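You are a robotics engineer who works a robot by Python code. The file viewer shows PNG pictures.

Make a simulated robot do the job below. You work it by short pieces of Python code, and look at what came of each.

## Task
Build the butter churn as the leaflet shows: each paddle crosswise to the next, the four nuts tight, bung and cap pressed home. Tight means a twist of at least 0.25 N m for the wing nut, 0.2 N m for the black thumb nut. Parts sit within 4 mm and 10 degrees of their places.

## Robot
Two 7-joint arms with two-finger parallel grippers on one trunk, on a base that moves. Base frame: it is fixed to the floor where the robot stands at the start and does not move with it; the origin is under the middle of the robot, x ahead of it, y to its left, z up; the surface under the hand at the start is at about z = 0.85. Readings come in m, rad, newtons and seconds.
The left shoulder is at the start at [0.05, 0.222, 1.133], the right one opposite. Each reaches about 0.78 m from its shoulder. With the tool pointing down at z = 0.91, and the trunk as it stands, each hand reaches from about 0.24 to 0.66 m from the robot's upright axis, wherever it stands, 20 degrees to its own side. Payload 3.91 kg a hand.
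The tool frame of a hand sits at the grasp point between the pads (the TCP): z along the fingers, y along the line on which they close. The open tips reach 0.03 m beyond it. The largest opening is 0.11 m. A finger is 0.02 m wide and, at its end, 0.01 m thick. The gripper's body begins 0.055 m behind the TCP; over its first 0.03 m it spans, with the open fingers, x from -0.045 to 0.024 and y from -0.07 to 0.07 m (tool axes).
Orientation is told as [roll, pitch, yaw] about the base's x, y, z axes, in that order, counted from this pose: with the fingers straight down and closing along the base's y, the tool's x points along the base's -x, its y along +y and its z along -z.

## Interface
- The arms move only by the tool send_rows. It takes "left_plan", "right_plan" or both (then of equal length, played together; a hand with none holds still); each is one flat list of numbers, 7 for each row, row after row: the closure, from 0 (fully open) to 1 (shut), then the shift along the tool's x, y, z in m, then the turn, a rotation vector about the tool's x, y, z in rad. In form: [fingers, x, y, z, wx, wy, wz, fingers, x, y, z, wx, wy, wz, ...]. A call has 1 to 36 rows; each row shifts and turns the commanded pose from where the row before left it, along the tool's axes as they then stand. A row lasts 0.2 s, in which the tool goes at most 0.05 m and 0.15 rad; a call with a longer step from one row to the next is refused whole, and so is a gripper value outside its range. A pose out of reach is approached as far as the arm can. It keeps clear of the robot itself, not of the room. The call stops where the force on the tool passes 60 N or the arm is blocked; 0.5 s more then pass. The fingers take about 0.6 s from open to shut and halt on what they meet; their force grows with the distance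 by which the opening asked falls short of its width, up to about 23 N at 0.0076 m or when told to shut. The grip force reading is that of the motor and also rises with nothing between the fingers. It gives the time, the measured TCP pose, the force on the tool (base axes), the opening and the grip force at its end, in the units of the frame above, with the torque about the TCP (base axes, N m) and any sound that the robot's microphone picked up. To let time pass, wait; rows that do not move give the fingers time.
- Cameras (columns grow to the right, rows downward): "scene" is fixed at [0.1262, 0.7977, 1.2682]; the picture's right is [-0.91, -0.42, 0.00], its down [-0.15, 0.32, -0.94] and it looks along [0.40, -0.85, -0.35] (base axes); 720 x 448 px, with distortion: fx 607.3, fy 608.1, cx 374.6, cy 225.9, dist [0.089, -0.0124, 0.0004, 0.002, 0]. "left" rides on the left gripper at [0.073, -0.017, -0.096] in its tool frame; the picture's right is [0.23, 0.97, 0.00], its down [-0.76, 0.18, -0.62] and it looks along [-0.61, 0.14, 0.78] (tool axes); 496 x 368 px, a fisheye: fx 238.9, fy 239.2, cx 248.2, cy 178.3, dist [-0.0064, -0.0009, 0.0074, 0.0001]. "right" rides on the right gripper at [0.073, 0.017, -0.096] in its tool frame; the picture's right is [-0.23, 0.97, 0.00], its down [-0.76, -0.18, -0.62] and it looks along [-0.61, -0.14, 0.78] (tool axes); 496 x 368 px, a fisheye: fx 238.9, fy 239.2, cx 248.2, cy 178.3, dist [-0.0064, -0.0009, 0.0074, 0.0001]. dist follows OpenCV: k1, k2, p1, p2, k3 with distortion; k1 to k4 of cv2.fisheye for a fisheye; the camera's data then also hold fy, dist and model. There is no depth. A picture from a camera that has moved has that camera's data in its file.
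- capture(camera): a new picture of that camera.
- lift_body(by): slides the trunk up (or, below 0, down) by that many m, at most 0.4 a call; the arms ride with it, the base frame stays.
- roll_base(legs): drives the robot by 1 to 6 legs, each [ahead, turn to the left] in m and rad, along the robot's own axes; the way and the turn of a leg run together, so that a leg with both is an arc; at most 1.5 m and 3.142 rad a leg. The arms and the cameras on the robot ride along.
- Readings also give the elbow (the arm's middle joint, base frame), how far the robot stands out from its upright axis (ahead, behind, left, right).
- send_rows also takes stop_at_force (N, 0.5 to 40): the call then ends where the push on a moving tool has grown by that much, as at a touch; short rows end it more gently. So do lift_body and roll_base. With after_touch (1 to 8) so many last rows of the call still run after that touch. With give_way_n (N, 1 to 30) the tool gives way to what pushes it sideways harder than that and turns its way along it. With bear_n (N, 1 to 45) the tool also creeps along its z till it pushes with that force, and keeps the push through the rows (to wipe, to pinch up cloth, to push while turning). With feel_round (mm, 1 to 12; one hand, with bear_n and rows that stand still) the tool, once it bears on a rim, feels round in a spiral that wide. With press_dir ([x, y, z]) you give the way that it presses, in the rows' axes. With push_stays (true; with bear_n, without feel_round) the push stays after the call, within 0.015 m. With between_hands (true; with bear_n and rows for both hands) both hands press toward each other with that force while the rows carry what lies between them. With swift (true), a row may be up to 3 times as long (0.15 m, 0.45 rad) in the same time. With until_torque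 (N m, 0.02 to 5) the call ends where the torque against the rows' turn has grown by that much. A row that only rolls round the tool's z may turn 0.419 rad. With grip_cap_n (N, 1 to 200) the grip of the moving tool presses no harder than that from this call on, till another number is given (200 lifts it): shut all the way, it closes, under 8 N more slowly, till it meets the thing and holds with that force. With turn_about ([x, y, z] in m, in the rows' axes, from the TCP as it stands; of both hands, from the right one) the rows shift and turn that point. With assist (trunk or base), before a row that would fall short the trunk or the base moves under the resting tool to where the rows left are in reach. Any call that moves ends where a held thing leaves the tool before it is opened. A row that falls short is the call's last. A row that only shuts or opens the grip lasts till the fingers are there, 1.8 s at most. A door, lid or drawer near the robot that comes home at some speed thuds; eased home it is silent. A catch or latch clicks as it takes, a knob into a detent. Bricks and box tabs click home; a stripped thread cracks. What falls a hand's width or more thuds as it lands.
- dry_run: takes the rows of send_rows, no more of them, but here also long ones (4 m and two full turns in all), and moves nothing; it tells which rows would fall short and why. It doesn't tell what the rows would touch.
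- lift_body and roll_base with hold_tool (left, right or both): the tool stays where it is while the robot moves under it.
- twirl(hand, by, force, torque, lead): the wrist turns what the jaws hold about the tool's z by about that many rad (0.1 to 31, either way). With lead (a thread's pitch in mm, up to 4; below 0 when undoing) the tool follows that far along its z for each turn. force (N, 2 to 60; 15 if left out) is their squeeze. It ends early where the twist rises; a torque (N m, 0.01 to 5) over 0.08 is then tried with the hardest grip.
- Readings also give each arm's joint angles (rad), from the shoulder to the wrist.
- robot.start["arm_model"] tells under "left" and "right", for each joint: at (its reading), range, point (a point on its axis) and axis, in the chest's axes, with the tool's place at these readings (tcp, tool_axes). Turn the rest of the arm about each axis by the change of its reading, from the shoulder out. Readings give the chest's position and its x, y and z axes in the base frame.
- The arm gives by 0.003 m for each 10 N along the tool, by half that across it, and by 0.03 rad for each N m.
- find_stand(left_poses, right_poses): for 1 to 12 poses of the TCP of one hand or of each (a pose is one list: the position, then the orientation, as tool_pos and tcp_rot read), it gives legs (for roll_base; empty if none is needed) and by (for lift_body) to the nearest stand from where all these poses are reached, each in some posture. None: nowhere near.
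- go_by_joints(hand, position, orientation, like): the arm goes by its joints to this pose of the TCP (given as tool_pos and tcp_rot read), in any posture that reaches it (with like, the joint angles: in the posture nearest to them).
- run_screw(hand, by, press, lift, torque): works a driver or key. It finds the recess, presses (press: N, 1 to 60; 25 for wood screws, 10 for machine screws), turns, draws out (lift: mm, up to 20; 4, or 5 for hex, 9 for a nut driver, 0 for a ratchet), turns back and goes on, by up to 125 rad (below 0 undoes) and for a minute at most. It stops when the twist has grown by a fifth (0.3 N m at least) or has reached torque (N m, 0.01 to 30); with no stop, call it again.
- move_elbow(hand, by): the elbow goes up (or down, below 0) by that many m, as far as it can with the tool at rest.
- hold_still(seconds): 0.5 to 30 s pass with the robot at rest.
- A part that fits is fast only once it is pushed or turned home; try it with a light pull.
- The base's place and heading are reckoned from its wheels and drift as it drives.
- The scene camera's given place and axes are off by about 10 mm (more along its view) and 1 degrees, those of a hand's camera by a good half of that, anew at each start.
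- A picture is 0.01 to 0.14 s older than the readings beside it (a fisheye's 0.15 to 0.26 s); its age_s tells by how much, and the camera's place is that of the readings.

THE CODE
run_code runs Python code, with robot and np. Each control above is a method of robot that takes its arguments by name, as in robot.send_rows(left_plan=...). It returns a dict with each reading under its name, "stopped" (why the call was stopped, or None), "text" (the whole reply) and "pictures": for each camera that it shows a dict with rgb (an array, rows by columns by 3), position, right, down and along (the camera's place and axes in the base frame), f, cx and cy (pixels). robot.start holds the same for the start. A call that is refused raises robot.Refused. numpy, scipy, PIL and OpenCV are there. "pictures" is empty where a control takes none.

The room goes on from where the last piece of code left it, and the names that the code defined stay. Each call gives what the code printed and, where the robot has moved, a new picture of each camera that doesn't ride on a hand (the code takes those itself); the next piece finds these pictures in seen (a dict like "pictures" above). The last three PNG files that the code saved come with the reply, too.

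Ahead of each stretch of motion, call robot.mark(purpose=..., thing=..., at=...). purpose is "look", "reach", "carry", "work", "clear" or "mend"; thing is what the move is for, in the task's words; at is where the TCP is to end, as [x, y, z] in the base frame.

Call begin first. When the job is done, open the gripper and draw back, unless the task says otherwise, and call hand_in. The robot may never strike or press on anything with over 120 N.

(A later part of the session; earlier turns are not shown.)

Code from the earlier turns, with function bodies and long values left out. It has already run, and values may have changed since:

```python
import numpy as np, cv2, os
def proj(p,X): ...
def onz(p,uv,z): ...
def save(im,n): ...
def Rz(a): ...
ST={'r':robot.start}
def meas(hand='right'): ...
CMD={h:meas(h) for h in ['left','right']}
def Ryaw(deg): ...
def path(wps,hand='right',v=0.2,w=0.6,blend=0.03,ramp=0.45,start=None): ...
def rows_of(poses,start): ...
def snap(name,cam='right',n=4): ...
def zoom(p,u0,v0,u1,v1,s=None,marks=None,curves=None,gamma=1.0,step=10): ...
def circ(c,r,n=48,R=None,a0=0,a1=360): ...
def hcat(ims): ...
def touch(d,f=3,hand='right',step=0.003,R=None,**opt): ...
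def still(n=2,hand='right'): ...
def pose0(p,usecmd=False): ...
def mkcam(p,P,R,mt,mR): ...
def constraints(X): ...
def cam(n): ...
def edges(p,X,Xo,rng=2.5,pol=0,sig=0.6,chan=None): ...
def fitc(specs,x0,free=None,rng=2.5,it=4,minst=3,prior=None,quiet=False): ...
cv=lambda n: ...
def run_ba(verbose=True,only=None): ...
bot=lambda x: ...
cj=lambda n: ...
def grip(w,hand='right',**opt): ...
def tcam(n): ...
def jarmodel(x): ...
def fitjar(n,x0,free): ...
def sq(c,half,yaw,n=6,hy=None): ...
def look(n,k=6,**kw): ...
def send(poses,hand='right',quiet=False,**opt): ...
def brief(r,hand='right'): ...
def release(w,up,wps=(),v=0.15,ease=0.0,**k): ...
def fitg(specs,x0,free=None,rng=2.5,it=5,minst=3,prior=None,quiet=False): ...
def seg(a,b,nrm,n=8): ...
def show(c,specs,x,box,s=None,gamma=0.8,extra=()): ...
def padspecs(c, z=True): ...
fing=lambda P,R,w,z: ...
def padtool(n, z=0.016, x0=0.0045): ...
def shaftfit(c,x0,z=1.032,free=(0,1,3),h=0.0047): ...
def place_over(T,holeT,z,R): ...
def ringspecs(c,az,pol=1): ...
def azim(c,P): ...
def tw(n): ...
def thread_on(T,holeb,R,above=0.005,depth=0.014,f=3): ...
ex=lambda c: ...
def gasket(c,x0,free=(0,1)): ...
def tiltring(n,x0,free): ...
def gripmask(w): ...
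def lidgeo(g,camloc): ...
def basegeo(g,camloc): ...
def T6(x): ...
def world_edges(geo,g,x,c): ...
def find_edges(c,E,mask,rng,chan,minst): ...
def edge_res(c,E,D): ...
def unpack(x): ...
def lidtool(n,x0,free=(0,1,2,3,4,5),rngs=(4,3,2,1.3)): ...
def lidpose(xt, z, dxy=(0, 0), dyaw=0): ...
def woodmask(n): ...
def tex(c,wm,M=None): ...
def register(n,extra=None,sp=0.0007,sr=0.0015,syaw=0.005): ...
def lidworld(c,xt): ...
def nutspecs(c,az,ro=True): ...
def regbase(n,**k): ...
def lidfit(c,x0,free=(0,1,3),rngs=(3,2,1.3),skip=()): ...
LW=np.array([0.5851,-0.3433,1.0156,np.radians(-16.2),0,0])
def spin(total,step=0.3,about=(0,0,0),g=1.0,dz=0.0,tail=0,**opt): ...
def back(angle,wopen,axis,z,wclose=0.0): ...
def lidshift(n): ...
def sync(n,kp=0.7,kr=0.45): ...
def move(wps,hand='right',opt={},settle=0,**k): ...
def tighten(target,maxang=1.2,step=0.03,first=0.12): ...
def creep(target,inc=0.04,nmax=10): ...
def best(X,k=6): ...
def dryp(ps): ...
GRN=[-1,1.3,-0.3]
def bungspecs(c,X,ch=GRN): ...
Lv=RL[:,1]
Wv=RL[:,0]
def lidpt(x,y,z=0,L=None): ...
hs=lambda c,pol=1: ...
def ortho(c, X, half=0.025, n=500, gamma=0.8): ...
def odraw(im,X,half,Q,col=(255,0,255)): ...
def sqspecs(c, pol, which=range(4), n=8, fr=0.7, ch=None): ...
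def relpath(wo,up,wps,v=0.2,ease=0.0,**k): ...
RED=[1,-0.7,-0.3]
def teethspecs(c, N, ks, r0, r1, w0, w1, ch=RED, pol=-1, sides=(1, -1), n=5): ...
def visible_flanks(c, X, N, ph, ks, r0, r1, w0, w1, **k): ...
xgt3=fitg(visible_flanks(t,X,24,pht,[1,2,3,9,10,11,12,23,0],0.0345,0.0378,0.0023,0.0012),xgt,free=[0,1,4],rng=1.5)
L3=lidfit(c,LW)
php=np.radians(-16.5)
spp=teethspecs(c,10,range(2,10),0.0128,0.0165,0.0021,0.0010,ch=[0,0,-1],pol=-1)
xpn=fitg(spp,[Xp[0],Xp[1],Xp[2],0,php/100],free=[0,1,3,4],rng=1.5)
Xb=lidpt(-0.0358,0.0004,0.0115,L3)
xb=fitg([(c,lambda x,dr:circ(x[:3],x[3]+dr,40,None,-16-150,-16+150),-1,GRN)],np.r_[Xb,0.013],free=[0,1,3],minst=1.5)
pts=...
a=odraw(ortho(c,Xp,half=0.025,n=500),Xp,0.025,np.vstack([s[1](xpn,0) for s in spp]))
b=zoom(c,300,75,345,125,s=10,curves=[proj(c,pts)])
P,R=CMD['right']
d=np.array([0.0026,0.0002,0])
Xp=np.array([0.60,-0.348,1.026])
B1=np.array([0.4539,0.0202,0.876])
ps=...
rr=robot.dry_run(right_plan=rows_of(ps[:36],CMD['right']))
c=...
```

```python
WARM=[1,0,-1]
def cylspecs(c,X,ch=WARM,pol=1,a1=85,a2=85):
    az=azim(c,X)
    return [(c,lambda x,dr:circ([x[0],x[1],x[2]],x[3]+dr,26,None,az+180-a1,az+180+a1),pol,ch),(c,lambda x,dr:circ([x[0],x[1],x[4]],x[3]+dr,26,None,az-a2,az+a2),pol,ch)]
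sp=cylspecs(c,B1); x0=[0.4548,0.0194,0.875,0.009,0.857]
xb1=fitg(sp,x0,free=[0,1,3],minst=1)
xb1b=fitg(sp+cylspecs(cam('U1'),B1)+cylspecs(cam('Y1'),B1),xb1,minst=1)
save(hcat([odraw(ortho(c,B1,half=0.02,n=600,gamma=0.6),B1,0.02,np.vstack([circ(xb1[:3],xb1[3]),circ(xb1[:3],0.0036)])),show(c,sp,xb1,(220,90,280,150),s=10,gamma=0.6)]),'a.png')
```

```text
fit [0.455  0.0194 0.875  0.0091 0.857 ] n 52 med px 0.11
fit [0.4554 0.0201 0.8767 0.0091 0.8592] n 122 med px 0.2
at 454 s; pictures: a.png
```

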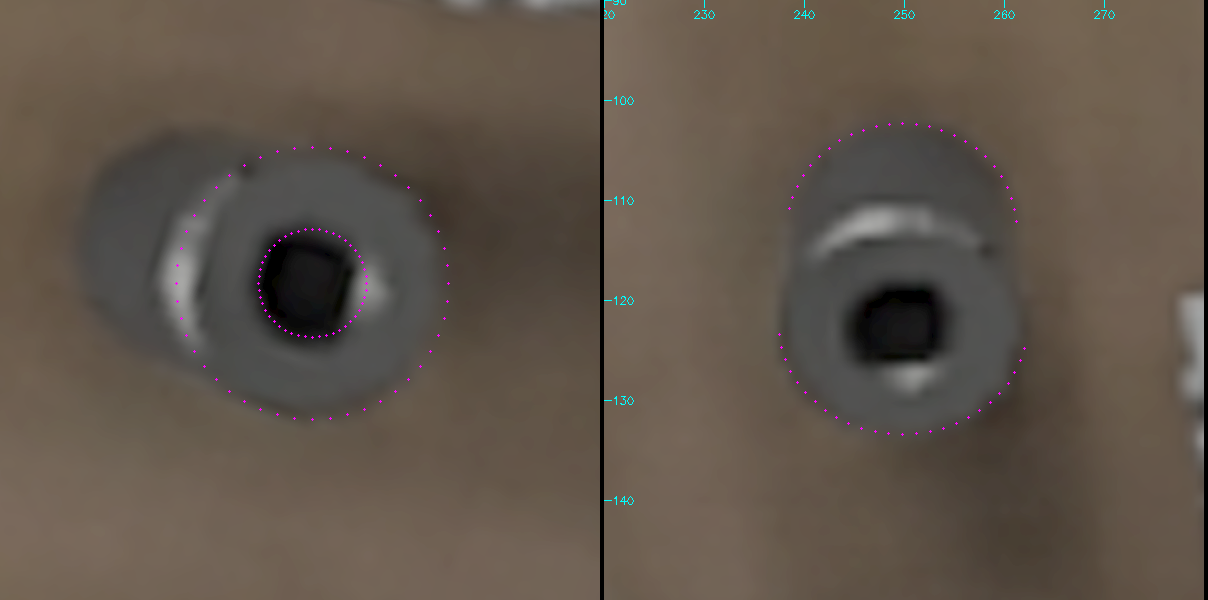

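```python
def pick_spacer(C,R,name,zg=0.897):
    move([(np.r_[C[:2],zg+0.014],R,0.036),(np.r_[C[:2],zg],R,0.032)],v=0.08,ramp=0.3)
    grip(0.0); P,R=CMD['right']; send([(P,R,1.0)])
    c=look(name); t=tw(name); z=CMD['right'][0][2]; X=np.array([0,0,0.8755-z])
    sp=cylspecs(t,X,a1=45,a2=50); x=fitg(sp,[0,0,0.8755-z,0.0091,0.8575-z],free=[0,1],minst=1)
    save(show(t,sp,x,(215,100,285,175),s=9,gamma=0.6,extra=[circ(x[:3]+[0,0,0.001],0.0036)]),'a.png'); return x,z-0.856
xs1,hb=pick_spacer([0.4552,0.0196],Ryaw(-94),'Z2')
print(hb)
```

```text
t 455.5 pos [0.4553, 0.0203, 0.8972] rpy [  0.2   0.1 -94.1] F [0.2, 0.2, 0.3] T [-0.01, 0.0, -0.01] w 0.0326 gf 0.1 q [ 0.72  1.6  -1.26  2.23 -1.91  1.13  0.19]    meas-cmd mm [0.1 0.7 0.2] deg [ 0.04 -0.23 -0.08]
t 456.1 pos [0.4553, 0.0201, 0.897] rpy [  0.2   0.1 -94.1] F [-0.6, -0.1, -0.1] T [-0.01, -0.02, -0.01] w 0.0171 gf 22.7 q [ 0.71  1.6  -1.26  2.23 -1.91  1.13  0.19]    meas-cmd mm [0.1 0.5 0. ] deg [ 0.04 -0.23 -0.08]
t 456.4 pos [0.4553, 0.0202, 0.8971] rpy [  0.2   0.1 -94.1] F [0.5, -0.3, -0.1] T [0.02, 0.0, 0.0] w 0.0171 gf 23.4 q [ 0.71  1.6  -1.26  2.23 -1.91  1.13  0.19]    meas-cmd mm [0.1 0.6 0.1] deg [ 0.04 -0.23 -0.08]
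fit [-0.0002 -0.0003 -0.0216  0.0091 -0.0396] n 52 med px 0.2
0.041063732545282505
at 456 s; pictures: scene, a.png
```

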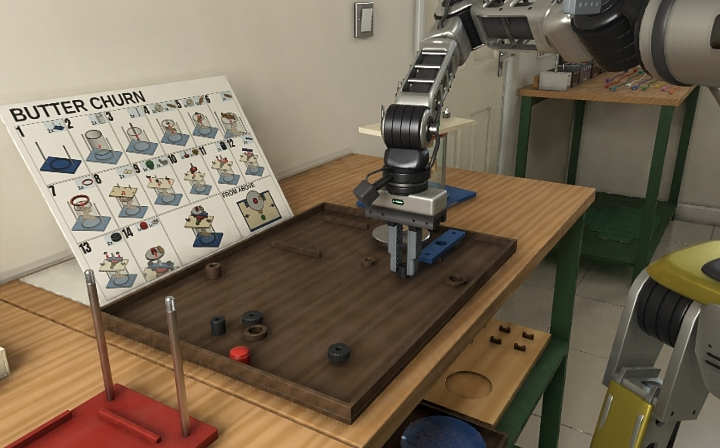

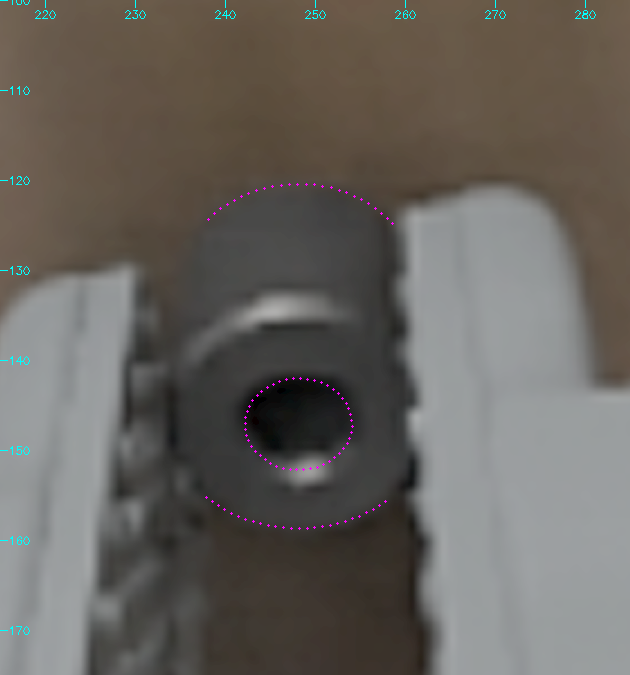

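```python
SR=lidpt(0.0514,-0.053,0.0385); SL=lidpt(0.0514,0.053,0.0385); print(SR,SL)
robot.mark(purpose='carry',thing='black spacer',at=[float(SR[0]),float(SR[1]),1.057])
P,R=CMD['right']; Rp_=Ryaw(-106.2)
hov=SR-Wv*0.028+[0,0,hb+0.008]
wps=[(P+[0,0,0.04],R,None,0.13),(np.array([0.48,-0.05,1.03]),Ryaw(-97)),(lidpt(-0.03,0.15,0.095),Ryaw(-102)),(lidpt(-0.005,0.0,0.10),Ryaw(-105)),(hov,Rp_,None,0.12)]
ps=path(wps,v=0.22); rr=robot.dry_run(right_plan=rows_of(ps[:36],CMD['right'])); print(len(ps),rr['text'][:500])
if 'every row is in reach' in rr['text']:
    r=send(ps+[ps[-1]]*2)
    c=look('Z3'); L4=lidfit(c,LW)
    S=lidpt(0.0514,-0.053,0.0385,L4)
    save(zoom(c,215,70,335,170,s=9,gamma=0.8,curves=[proj(c,circ(S,0.003,16)),proj(c,circ(S-[0,0,0.0385],0.003,16))]),'a.png')
    save(zoom(c,0,0,496,368,s=2,gamma=0.8,step=40),'b.png')
```

```text
[ 0.6197 -0.4085  1.0541] [ 0.6492 -0.3067  1.0541]
18 every row is in reach
t 460.5 pos [0.5928, -0.402, 1.1031] rpy [   0.     0.1 -106.1] F [0.3, -0.1, -0.5] T [-0.01, -0.01, 0.02] w 0.0171 gf 23.8 q [ 1.15  2.32 -1.41  1.22 -1.26  1.53 -1.39]    meas-cmd mm [ 0.  -1.3 -0.1] deg [ 0.11 -0.03  0.15]
lid [ 0.5851 -0.3417  1.0156] [-16.26   0.     0.  ] n 32 med 0.15
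at 461 s; pictures: scene, a.png, b.png
```

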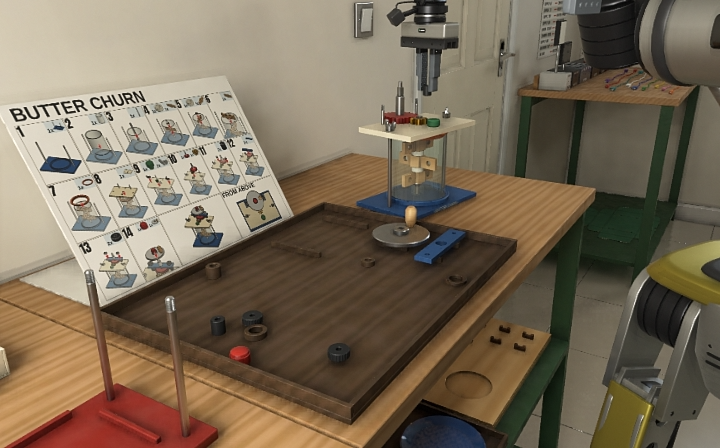

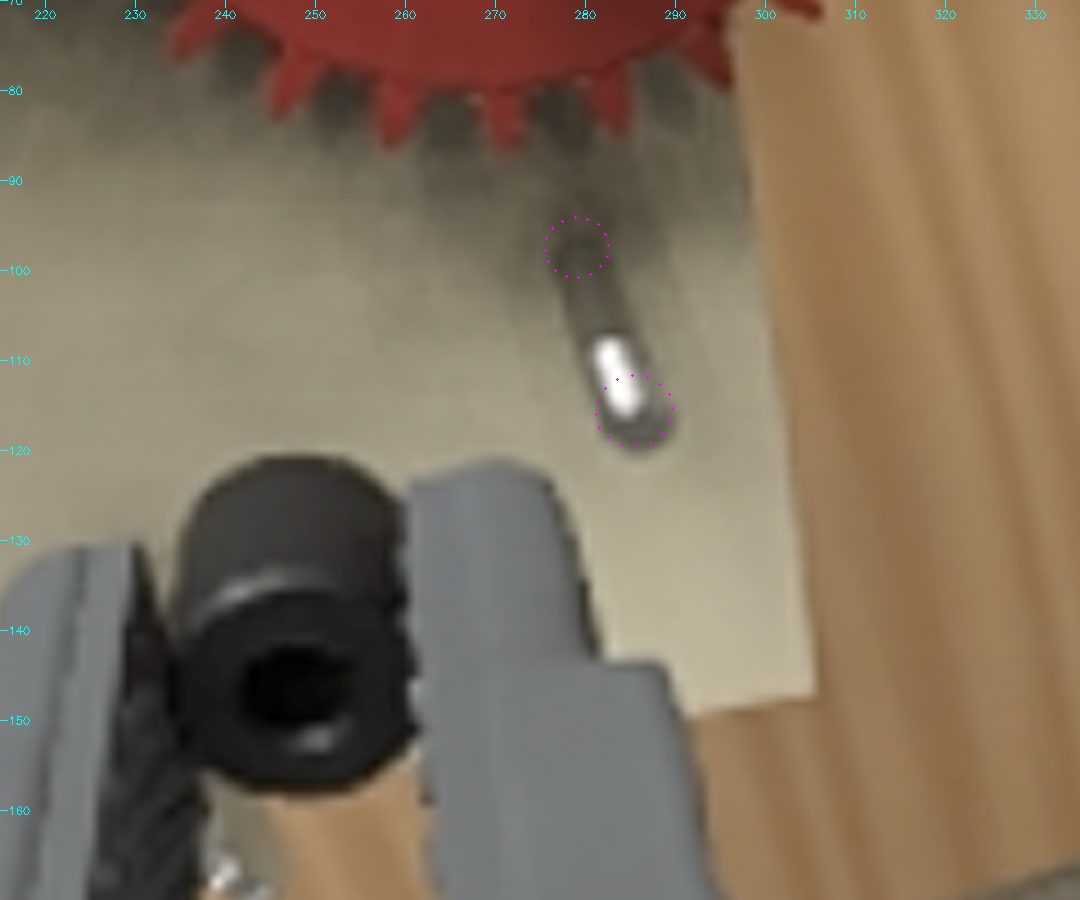

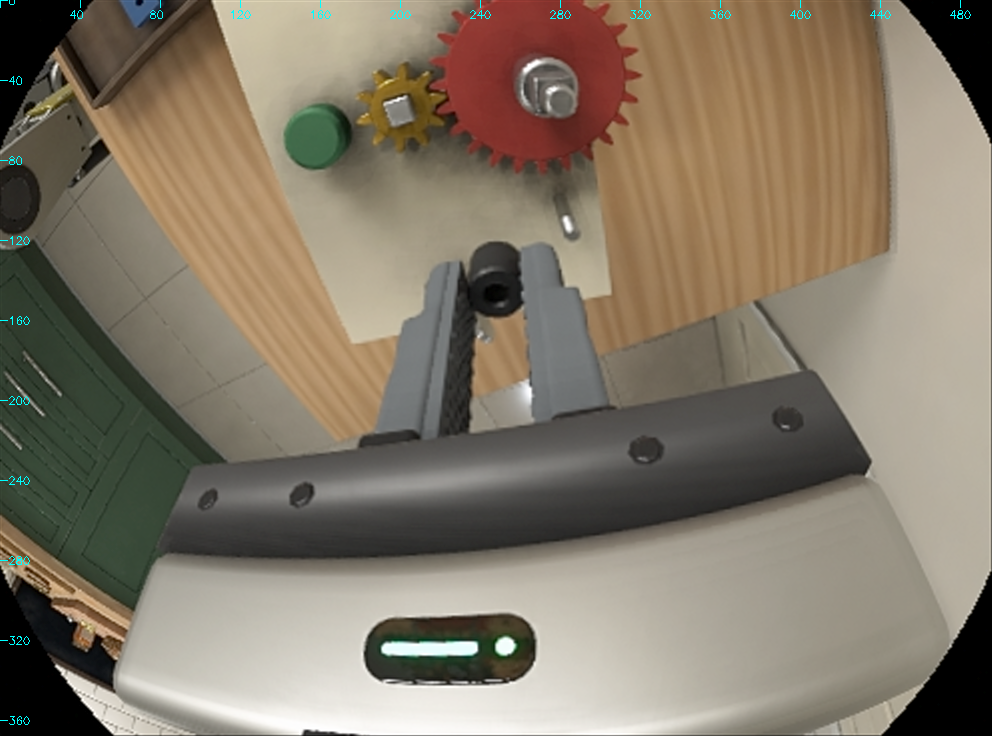

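```python
def studfit(c,S,z=1.0538):
    az=azim(c,S); sp=[(c,lambda x,dr:circ(x[:3],x[3]+dr,20,None,az+180-95,az+180+95),1)]
    x=fitg(sp,[S[0],S[1],z,0.003],free=[0,1],rng=2); return x,sp
xS,sp=studfit(c,S); print(S)
save(show(c,sp,xS,(270,90,300,125),s=20),'a.png')
T=np.r_[xS[:2],1.054]; holeS=np.array([xs1[1],xs1[0],hb])
r=thread_on(T,holeS,Rp_,above=0.003,depth=0.041,f=3)
print('spacer bottom z',meas()[0][2]-hb)
c=look('Z4'); snap('S51','scene',8)
save(hcat([zoom(c,200,90,300,180,s=6,gamma=0.7),zoom(cam('S51'),370,80,450,140,s=9,gamma=0.9)]),'b.png')
```

```text
fit [ 0.6197 -0.4079  1.0538  0.003 ] n 20 med px 0.11
[ 0.6196 -0.407   1.0541]
t 461.6 pos [0.6207, -0.4065, 1.0969] rpy [   0.     0.1 -106.1] F [0.4, 0.2, -0.1] T [0.0, 0.0, 0.0] w 0.0171 gf 23.0 q [ 1.14  2.21 -1.4   1.06 -1.26  1.53 -1.44]    meas-cmd mm [ 0.7  1.1 -1.2] deg [ 0.11 -0.03  0.15]
t 462.9 pos [0.619, -0.4067, 1.0931] rpy [   0.     0.  -106.1] F [0.6, 0.3, 0.2] T [-0.02, -0.01, 0.03] w 0.0171 gf 22.6 q [ 1.14  2.21 -1.41  1.06 -1.26  1.52 -1.44]
   >> stopped in row 4 (right hand): touch    meas-cmd mm [-0.5  0.5  0. ] deg [0.   0.   0.15]
spacer bottom z 1.0520362674547175
at 463 s; pictures: scene, a.png, b.png
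```

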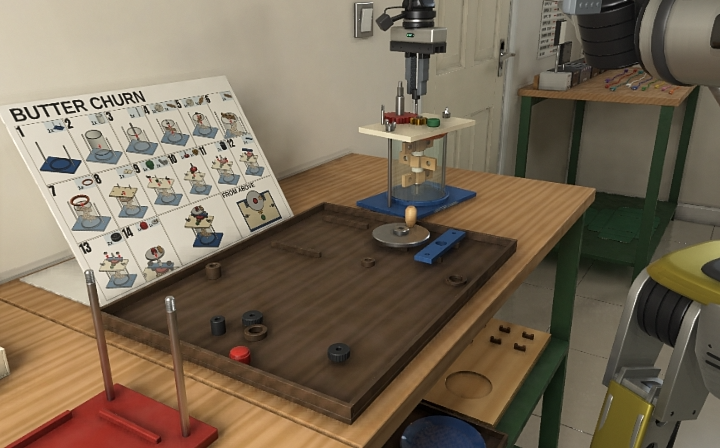

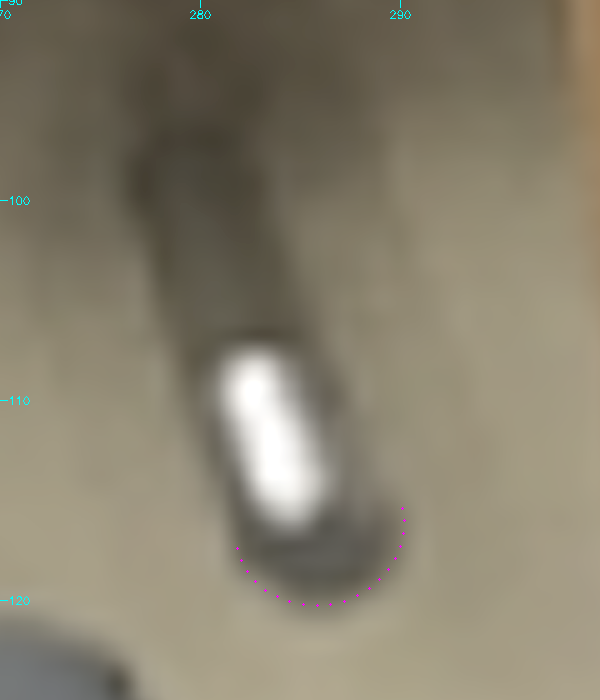

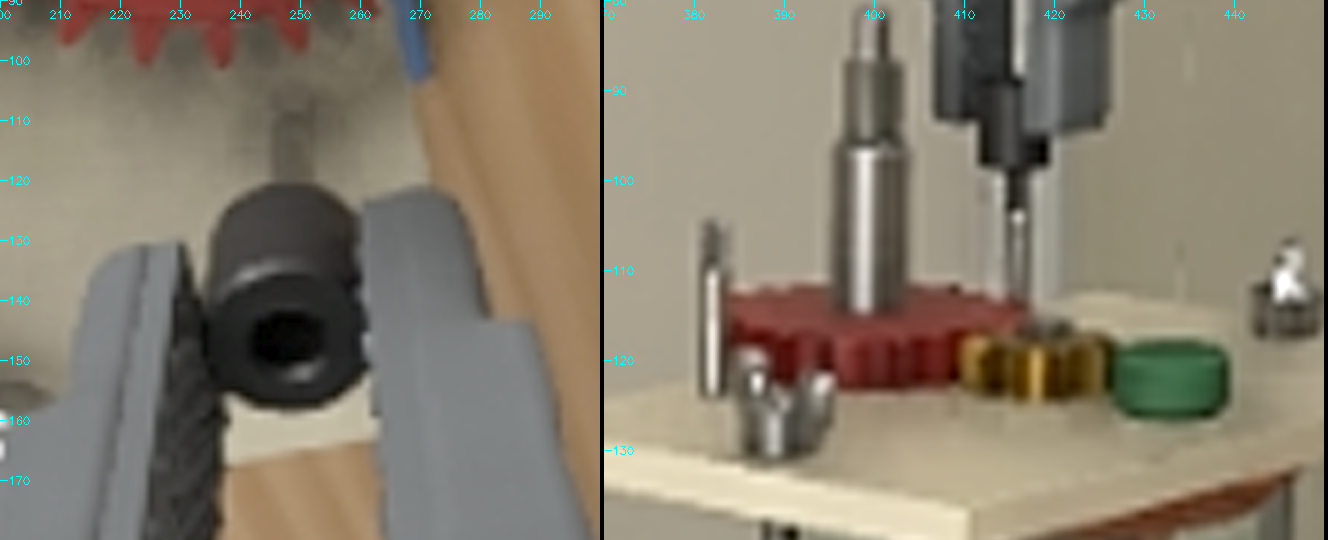

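```python
def gearfit(c,x0=None,ks=None):
    x0=np.array([0.6345,-0.3573,1.0262,-0.0002,np.radians(-23.5)/100]) if x0 is None else x0
    ks=[k for k in range(24) if k not in(11,12,13,14)] if ks is None else ks
    mk=gripmask(c['w']); ok=[]
    for k in ks:
        a=x0[4]*100+k*np.pi/12; q=proj(c,x0[:3]+0.036*np.array([np.cos(a),np.sin(a),0]))[0]
        if 6<q[0]<490 and 6<q[1]<360: ok.append(k)
    sp=visible_flanks(c,x0[:3],24,x0[4]*100,ok,0.0345,0.0378,0.0024,0.0013)
    x=fitg(sp,x0,free=[0,1,4],rng=2); return x
g3=gearfit(cam('Z3')); g4=gearfit(c); print(np.degrees([g3[4]*100,g4[4]*100]))
t=tw('Z4'); sp=cylspecs(t,np.array([0,0,-0.0216]),ch=[1,1,1],a1=45,a2=50); xs4=fitg(sp,xs1,free=[0,1],minst=1)
P,R=CMD['right']; ax=P+R@[xs4[1],xs4[0],hb]
print('spacer axis',ax,'stud',xS[:2]+g4[:2]-g3[:2],'stud by gear',g4[:2]-0.053*Lv[:2], 'Z3 by gear',g3[:2]-0.053*Lv[:2])
Sx=np.r_[xS[:2]+g4[:2]-g3[:2],1.0156]
save(zoom(c,230,100,265,130,s=25,gamma=0.8,step=5,curves=[proj(c,circ(Sx,0.003,24)),proj(c,circ(Sx+[0,0,0.02],0.003,24))]),'a.png')
```

```text
fit [ 0.6343 -0.3568  1.0262 -0.0002 -0.0042] n 129 med px 0.11
fit [ 0.6342 -0.3568  1.0262 -0.0002 -0.0042] n 114 med px 0.1
[-24.0288 -24.0353]
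fit [-0.0003 -0.0003 -0.0216  0.0091 -0.0396] n 52 med px 0.1
spacer axis [ 0.6193 -0.4072  1.0524] stud [ 0.6195 -0.4078] stud by gear [ 0.6194 -0.4077] Z3 by gear [ 0.6196 -0.4077]
at 463 s; pictures: a.png
```

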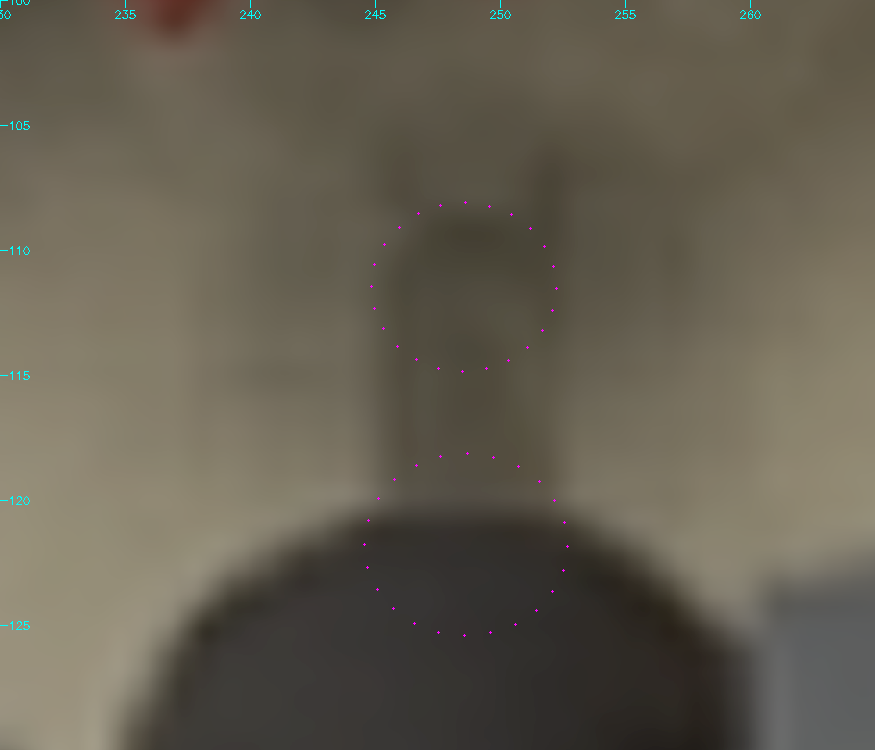

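```python
P,R=CMD['right']
send([(P+[0.0002,-0.0009,0.0003],R,1.0)])
r=touch([0,0,-0.040],f=4,step=0.004)
print('spacer bottom z',meas()[0][2]-hb)
c=look('Z5'); snap('S52','scene',8)
save(hcat([zoom(c,200,90,300,180,s=6,gamma=0.7),zoom(cam('S52'),370,80,450,140,s=9,gamma=0.9)]),'b.png')
```

```text
t 463.1 pos [0.619, -0.4067, 1.0931] rpy [   0.     0.  -106.1] F [0.3, -0.3, 0.4] T [0.0, 0.02, -0.01] w 0.0171 gf 23.1 q [ 1.14  2.21 -1.41  1.06 -1.26  1.52 -1.44]    meas-cmd mm [-0.9  1.2 -0.6] deg [0.01 0.04 0.1 ]
t 464.6 pos [0.6195, -0.408, 1.0819] rpy [   0.     0.  -106.1] F [-1.5, -1.0, 0.6] T [-0.04, 0.08, 0.01] w 0.0171 gf 22.9 q [ 1.16  2.21 -1.45  1.07 -1.25  1.5  -1.45]
   >> stopped in row 5 (right hand): touch    meas-cmd mm [-0.2 -0.1  0. ] deg [0.01 0.04 0.1 ]
spacer bottom z 1.0408362674547176
at 465 s; pictures: scene, b.png
```

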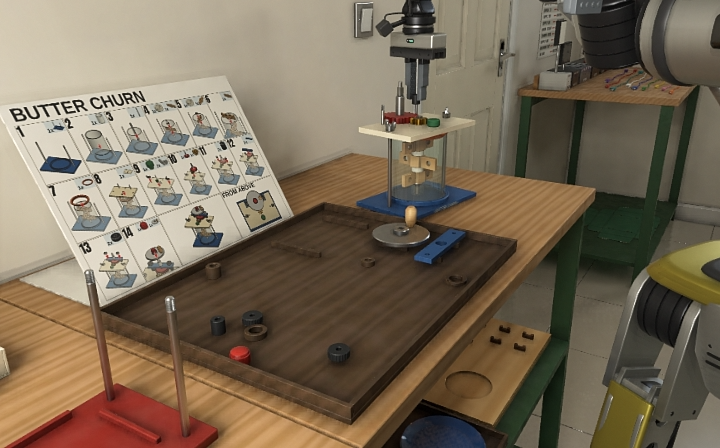

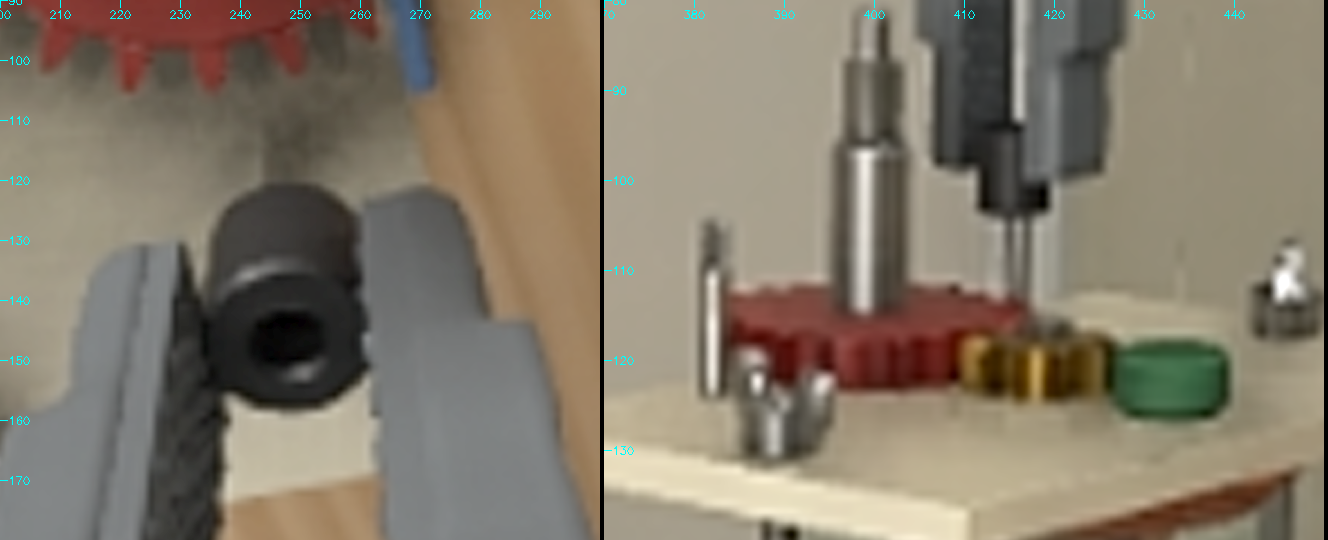

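```python
P,R=CMD['right']; CMD['right']=(P,R)
n=7; ps=[(P+np.array([-0.0004,-0.0003,0])+[0,0,-0.028*(i+1)/n*(1 if i else 0.4)],R,1.0) for i in range(n)]
r=send(ps,stop_at_force=6)
print('spacer bottom z',meas()[0][2]-hb)
c=look('Z6'); snap('S53','scene',8)
save(hcat([zoom(c,200,90,300,180,s=6,gamma=0.7),zoom(cam('S53'),370,80,450,140,s=9,gamma=0.9)]),'b.png')
```

```text
t 466.4 pos [0.6195, -0.408, 1.0562] rpy [   0.2   -0.1 -106.2] F [-2.8, -1.6, 1.9] T [0.03, 0.05, -0.03] w 0.0171 gf 23.1 q [ 1.2   2.2  -1.54  1.08 -1.25  1.44 -1.44]    meas-cmd mm [ 0.7 -0.   2. ] deg [-0.07 -0.09 -0.1 ]
spacer bottom z 1.0151362674547175
at 466 s; pictures: scene, b.png
```

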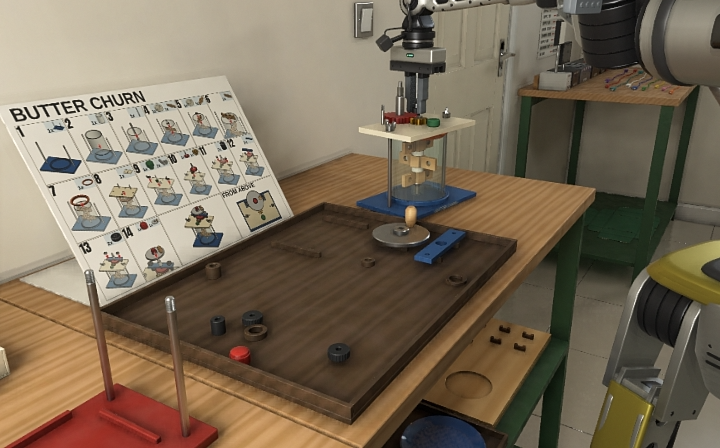

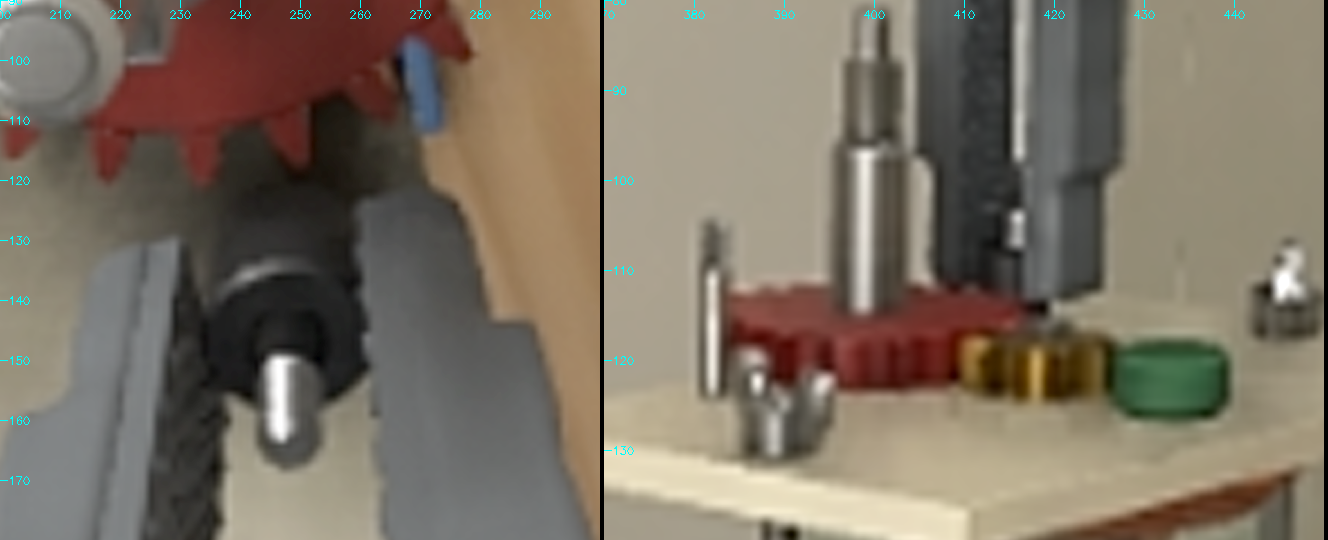

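```python
cs=cam('S53'); print('red rods',onz(cs,[[110,398]],0.862),onz(cs,[[186,434]],0.862))
B2=np.array([0.6013,0.2719,0.876])
robot.mark(purpose='reach',thing='second black spacer',at=[0.6013,0.2719,0.897])
ps=relpath(0.034,0.042,[(lidpt(0.0,-0.035,0.092),Ryaw(-105),None,0.15),(lidpt(-0.03,0.12,0.09),Ryaw(-103)),(np.array([0.59,0.17,1.0]),Ryaw(-96),0.038),(B2+[0,0,0.075],Ryaw(-94)),(B2+[0,0,0.053],Ryaw(-94),0.038,0.1)],v=0.23,ease=0.002)
rr=robot.dry_run(right_plan=rows_of(ps[:36],CMD['right'])); print(len(ps),rr['text'][:500])
for p,_,_ in ps[:10]: print(np.round(Rz(LW[3]).T@(p-LW[:3]),3))
```

```text
red rods [0.6089 0.4316 0.862 ] [0.4977 0.4407 0.862 ]
25 every row is in reach
[ 0.051 -0.053  0.041]
[ 0.051 -0.053  0.041]
[ 0.051 -0.053  0.042]
[ 0.051 -0.053  0.051]
[ 0.048 -0.052  0.072]
[ 0.032 -0.046  0.085]
[ 0.009 -0.032  0.09 ]
[-0.006  0.     0.091]
[-0.015  0.045  0.091]
[-0.024  0.09   0.09 ]
at 466 s; pictures: scene
```

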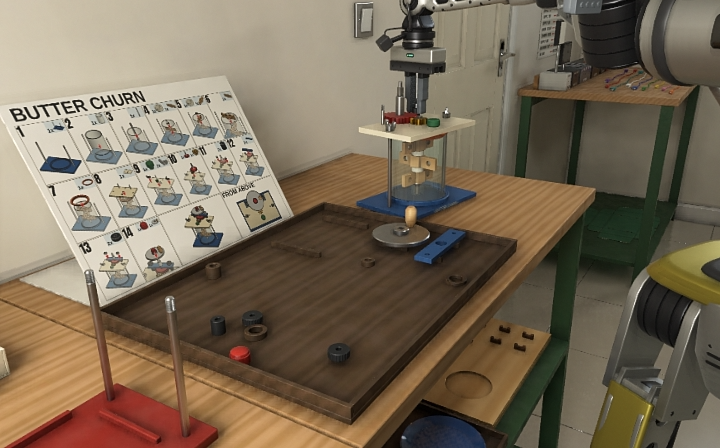

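```python
r=send(ps+[ps[-1]]*2)
c=look('Z7'); sp=cylspecs(c,B2)
xb2=fitg(sp,[B2[0],B2[1],0.8755,0.0091,0.8575],free=[0,1],minst=1,rng=3.5)
save(show(c,sp,xb2,(215,85,285,155),s=10,gamma=0.6),'a.png'); save(zoom(c,0,0,496,368,s=2,gamma=0.8,step=40),'b.png')
```

```text
t 471.9 pos [0.6011, 0.272, 0.9308] rpy [  0.1   0.1 -94.2] F [-0.3, 0.5, -0.3] T [0.05, -0.03, -0.02] w 0.0371 gf 0.0 q [ 1.12  0.66 -1.    0.98 -2.02  1.59 -0.3 ]    meas-cmd mm [-0.2  0.1  1.8] deg [ 0.05 -0.12 -0.19]
fit [0.6008 0.2713 0.8755 0.0091 0.8575] n 52 med px 0.1
at 472 s; pictures: scene, a.png, b.png
```

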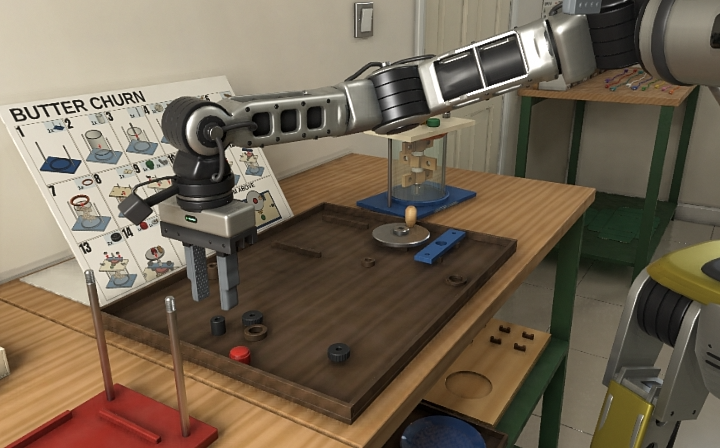

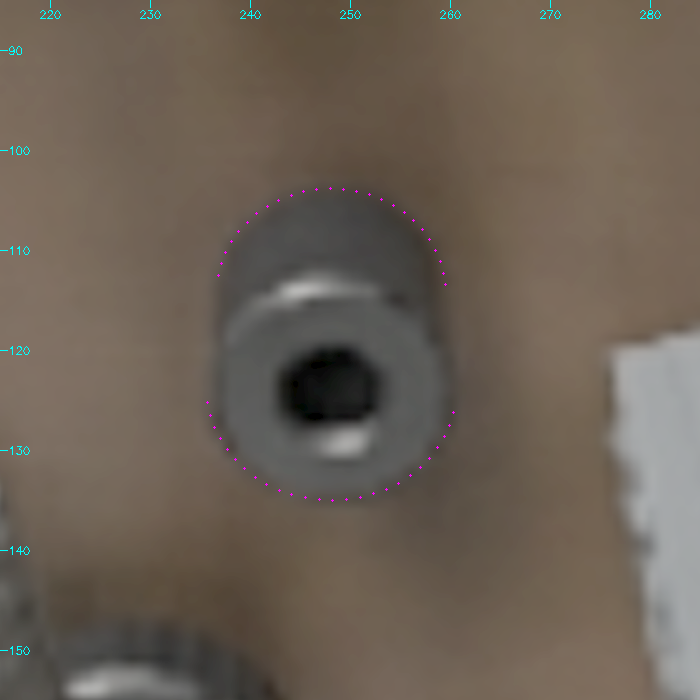

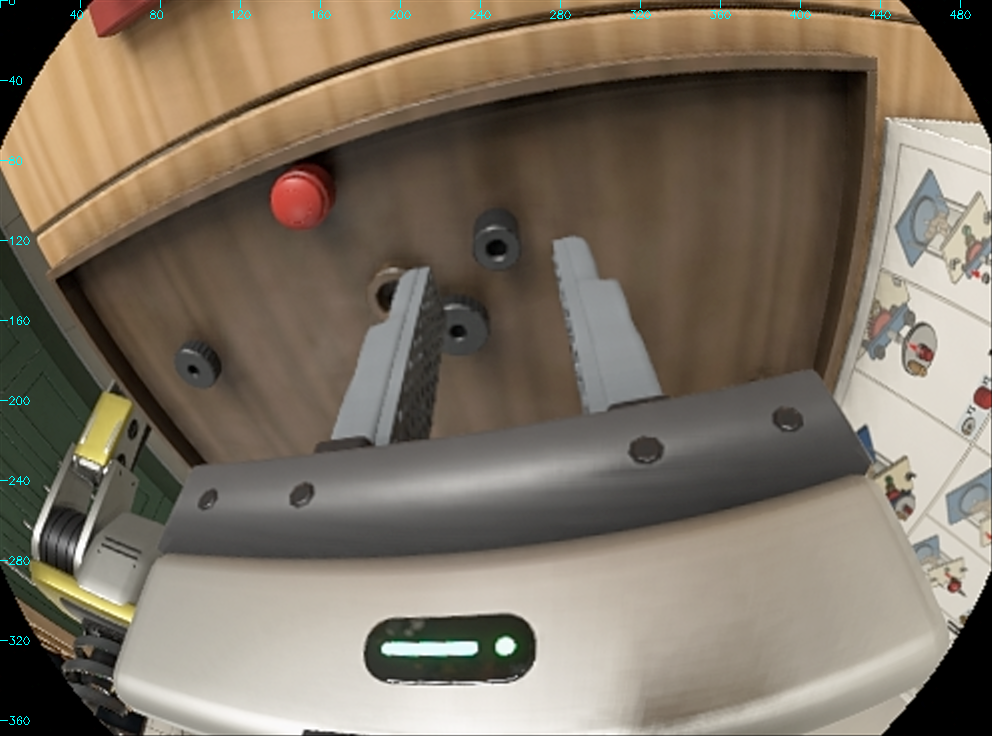

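```python
xs2,hb=pick_spacer(xb2,Ryaw(-94),'Z8')
robot.mark(purpose='carry',thing='second black spacer',at=[float(SL[0]),float(SL[1]),1.057])
P,R=CMD['right']
hov=SL-Wv*0.028+[0,0,hb+0.007]
wps=[(P+[0,0,0.04],R,None,0.13),(np.array([0.60,0.19,1.01]),Ryaw(-96)),(lidpt(0.005,0.22,0.098),Ryaw(-102)),(hov+Lv*0.03+[0,0,0.008],Ryaw(-105.5)),(hov,Rp_,None,0.1)]
ps=path(wps,v=0.23); rr=robot.dry_run(right_plan=rows_of(ps[:36],CMD['right'])); print(len(ps),rr['text'][:500])
if 'every row is in reach' in rr['text'] and 0.016<ST['r']['right_grip_width']<0.019:
    r=send(ps+[ps[-1]]*2)
    c=look('Z9'); L4=lidfit(c,LW)
    S=lidpt(0.0514,0.053,0.0385,L4); xS,sp=studfit(c,S); print(S)
    save(zoom(c,215,70,335,170,s=9,gamma=0.8,curves=[proj(c,circ(xS[:3],0.003,16)),proj(c,circ(xS[:3]-[0,0,0.0382],0.003,16))]),'b.png')
```

```text
t 473.2 pos [0.6006, 0.2714, 0.8974] rpy [ -0.2   0.  -93.9] F [0.6, 0.0, 0.1] T [0.03, 0.0, 0.0] w 0.0325 gf 0.1 q [ 1.08  0.63 -1.02  0.92 -2.03  1.52 -0.33]    meas-cmd mm [-0.2  0.1  0.4] deg [0.01 0.17 0.09]
t 473.8 pos [0.6006, 0.2712, 0.8972] rpy [ -0.2   0.  -93.9] F [0.4, 0.0, 0.6] T [0.0, 0.02, 0.0] w 0.0163 gf 22.9 q [ 1.08  0.63 -1.02  0.92 -2.03  1.52 -0.33]    meas-cmd mm [-0.2 -0.1  0.2] deg [0.01 0.17 0.09]
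t 474.1 pos [0.6006, 0.2713, 0.8972] rpy [ -0.2   0.  -93.9] F [0.6, -0.8, 0.2] T [-0.02, 0.03, -0.06] w 0.0163 gf 22.6 q [ 1.08  0.63 -1.02  0.92 -2.03  1.52 -0.33]    meas-cmd mm [-0.2 -0.   0.2] deg [0.01 0.17 0.09]
fit [-0.0003 -0.0004 -0.0214  0.0091 -0.0394] n 50 med px 0.28
20 every row is in reach
t 478.8 pos [0.625, -0.2994, 1.1017] rpy [  -0.3    0.1 -105.8] F [0.3, -0.9, -0.2] T [-0.03, -0.03, -0.01] w 0.0163 gf 23.1 q [ 1.08  2.22 -1.28  1.41 -1.26  1.52 -1.09]    meas-cmd mm [ 2.6 -0.5 -0.3] deg [0.13 0.26 0.43]
lid [ 0.5857 -0.3416  1.0156] [-16.28   0.     0.  ] n 29 med 0.18
fit [ 0.648  -0.3062  1.0538  0.003 ] n 4 med px 0.07
[ 0.6499 -0.3052  1.0541]
at 479 s; pictures: scene, a.png, b.png
```

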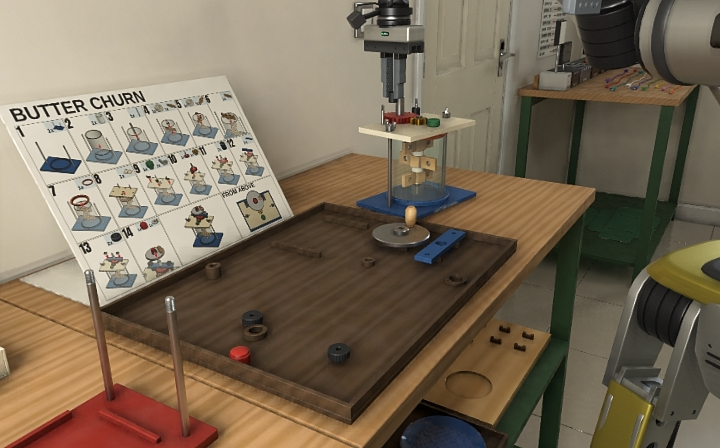

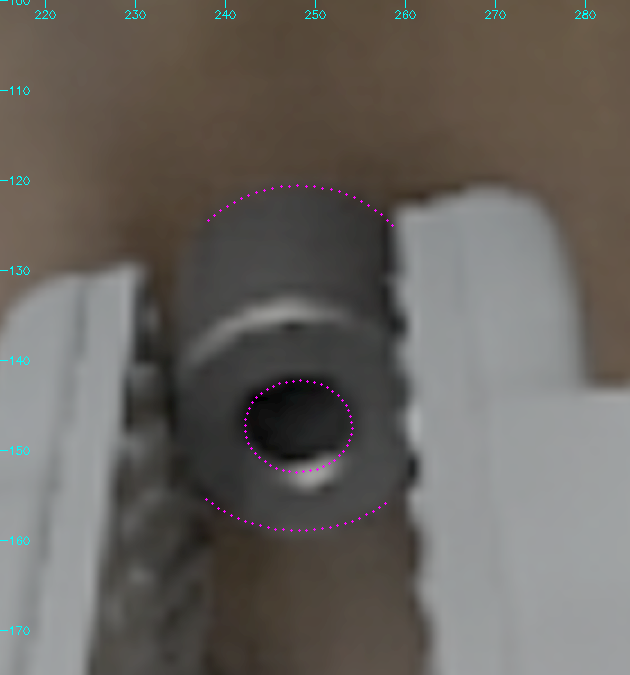

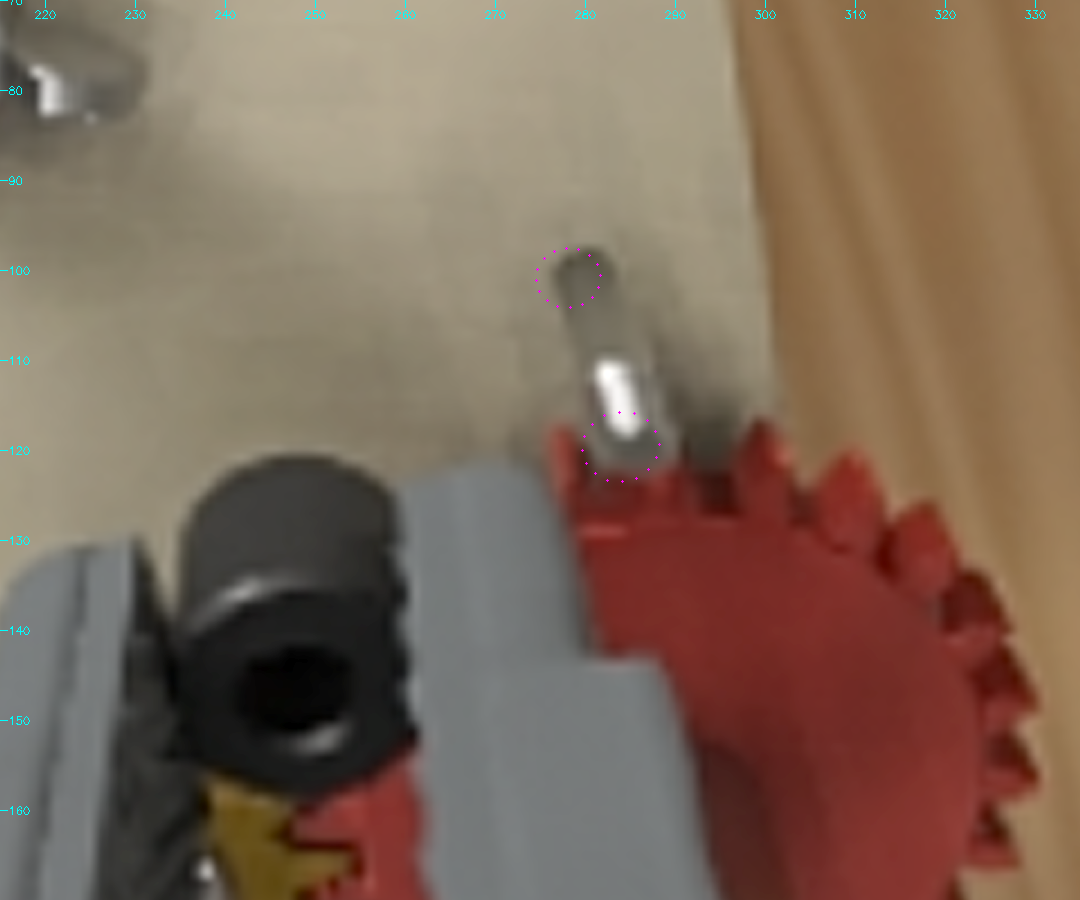

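```python
az=azim(c,S)
sp=[(c,lambda x,dr:circ(x[:3],x[3]+dr,14,None,az+180-60,az+180+60),1,RED),(c,lambda x,dr:circ([x[0],x[1],1.0163],0.0029+dr,16,None,az-85,az+85),1)]
xS=fitg(sp,[0.6497,-0.3063,1.0538,0.003],free=[0,1],rng=2,minst=2)
xa=fitg(sp[:1],xS,free=[0,1],rng=2,minst=2); xb_=fitg(sp[1:],xS,free=[0,1],rng=2,minst=2)
g9=gearfit(c,g4,ks=[0,1,2,3,4,5,23,22]); print('by gear',g9[:2]+0.053*Lv[:2])
save(show(c,sp,xS,(268,92,298,128),s=22),'a.png'); print(CMD['right'][0])
```

```text
fit [ 0.6496 -0.3062  1.0538  0.003 ] n 30 med px 0.2
fit [ 0.6496 -0.3061  1.0538  0.003 ] n 14 med px 0.1
fit [ 0.6495 -0.3065  1.0538  0.003 ] n 16 med px 0.1
fit [ 0.634  -0.3587  1.0262 -0.0002 -0.0041] n 40 med px 0.1
by gear [ 0.6488 -0.3078]
[ 0.6237 -0.2993  1.1019]
at 479 s; pictures: a.png
```

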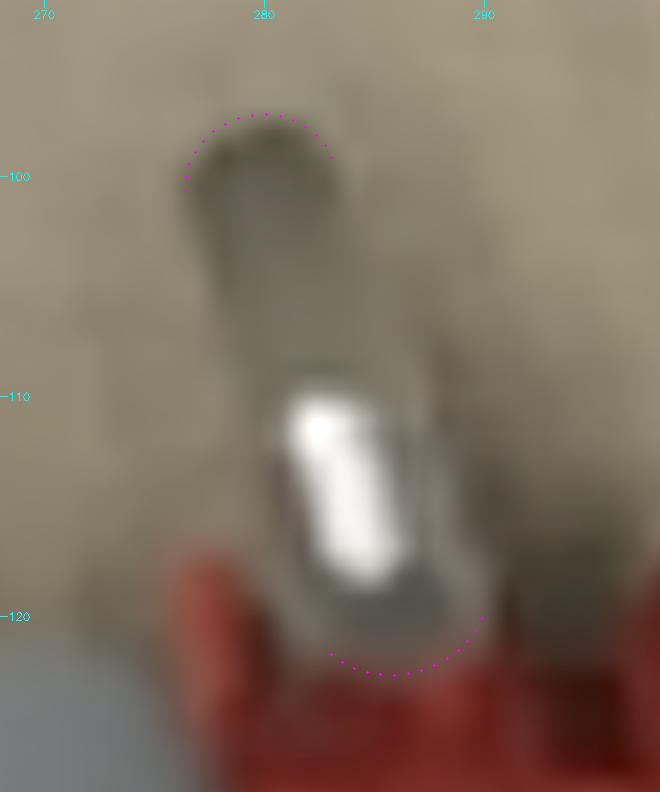

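```python
T=np.array([0.6495,-0.3067,1.054]); holeS=np.array([xs2[1],xs2[0],hb])
r=thread_on(T,holeS,Rp_,above=0.003,depth=0.041,f=7)
print('spacer bottom z',meas()[0][2]-hb)
c=look('Z10'); snap('S54','scene',8)
save(hcat([zoom(c,200,90,300,180,s=6,gamma=0.7),zoom(cam('S54'),360,80,440,140,s=9,gamma=0.9)]),'b.png')
```

```text
t 480.1 pos [0.6495, -0.3059, 1.0971] rpy [   0.2    0.  -106.5] F [0.3, 0.1, -1.0] T [0.02, 0.0, 0.01] w 0.0163 gf 22.9 q [ 1.07  2.14 -1.26  1.27 -1.29  1.53 -1.13]    meas-cmd mm [-0.4  0.5 -0.8] deg [-0.06 -0.22 -0.26]
t 483.4 pos [0.6485, -0.306, 1.0553] rpy [   0.2    0.1 -106.5] F [0.4, -0.5, 0.8] T [-0.02, -0.01, -0.01] w 0.0163 gf 22.5 q [ 1.1   2.12 -1.4   1.3  -1.28  1.41 -1.13]    meas-cmd mm [-1.4  0.4  1.4] deg [ 0.05 -0.25 -0.26]
spacer bottom z 1.0143732173079525
at 483 s; pictures: scene, b.png
```

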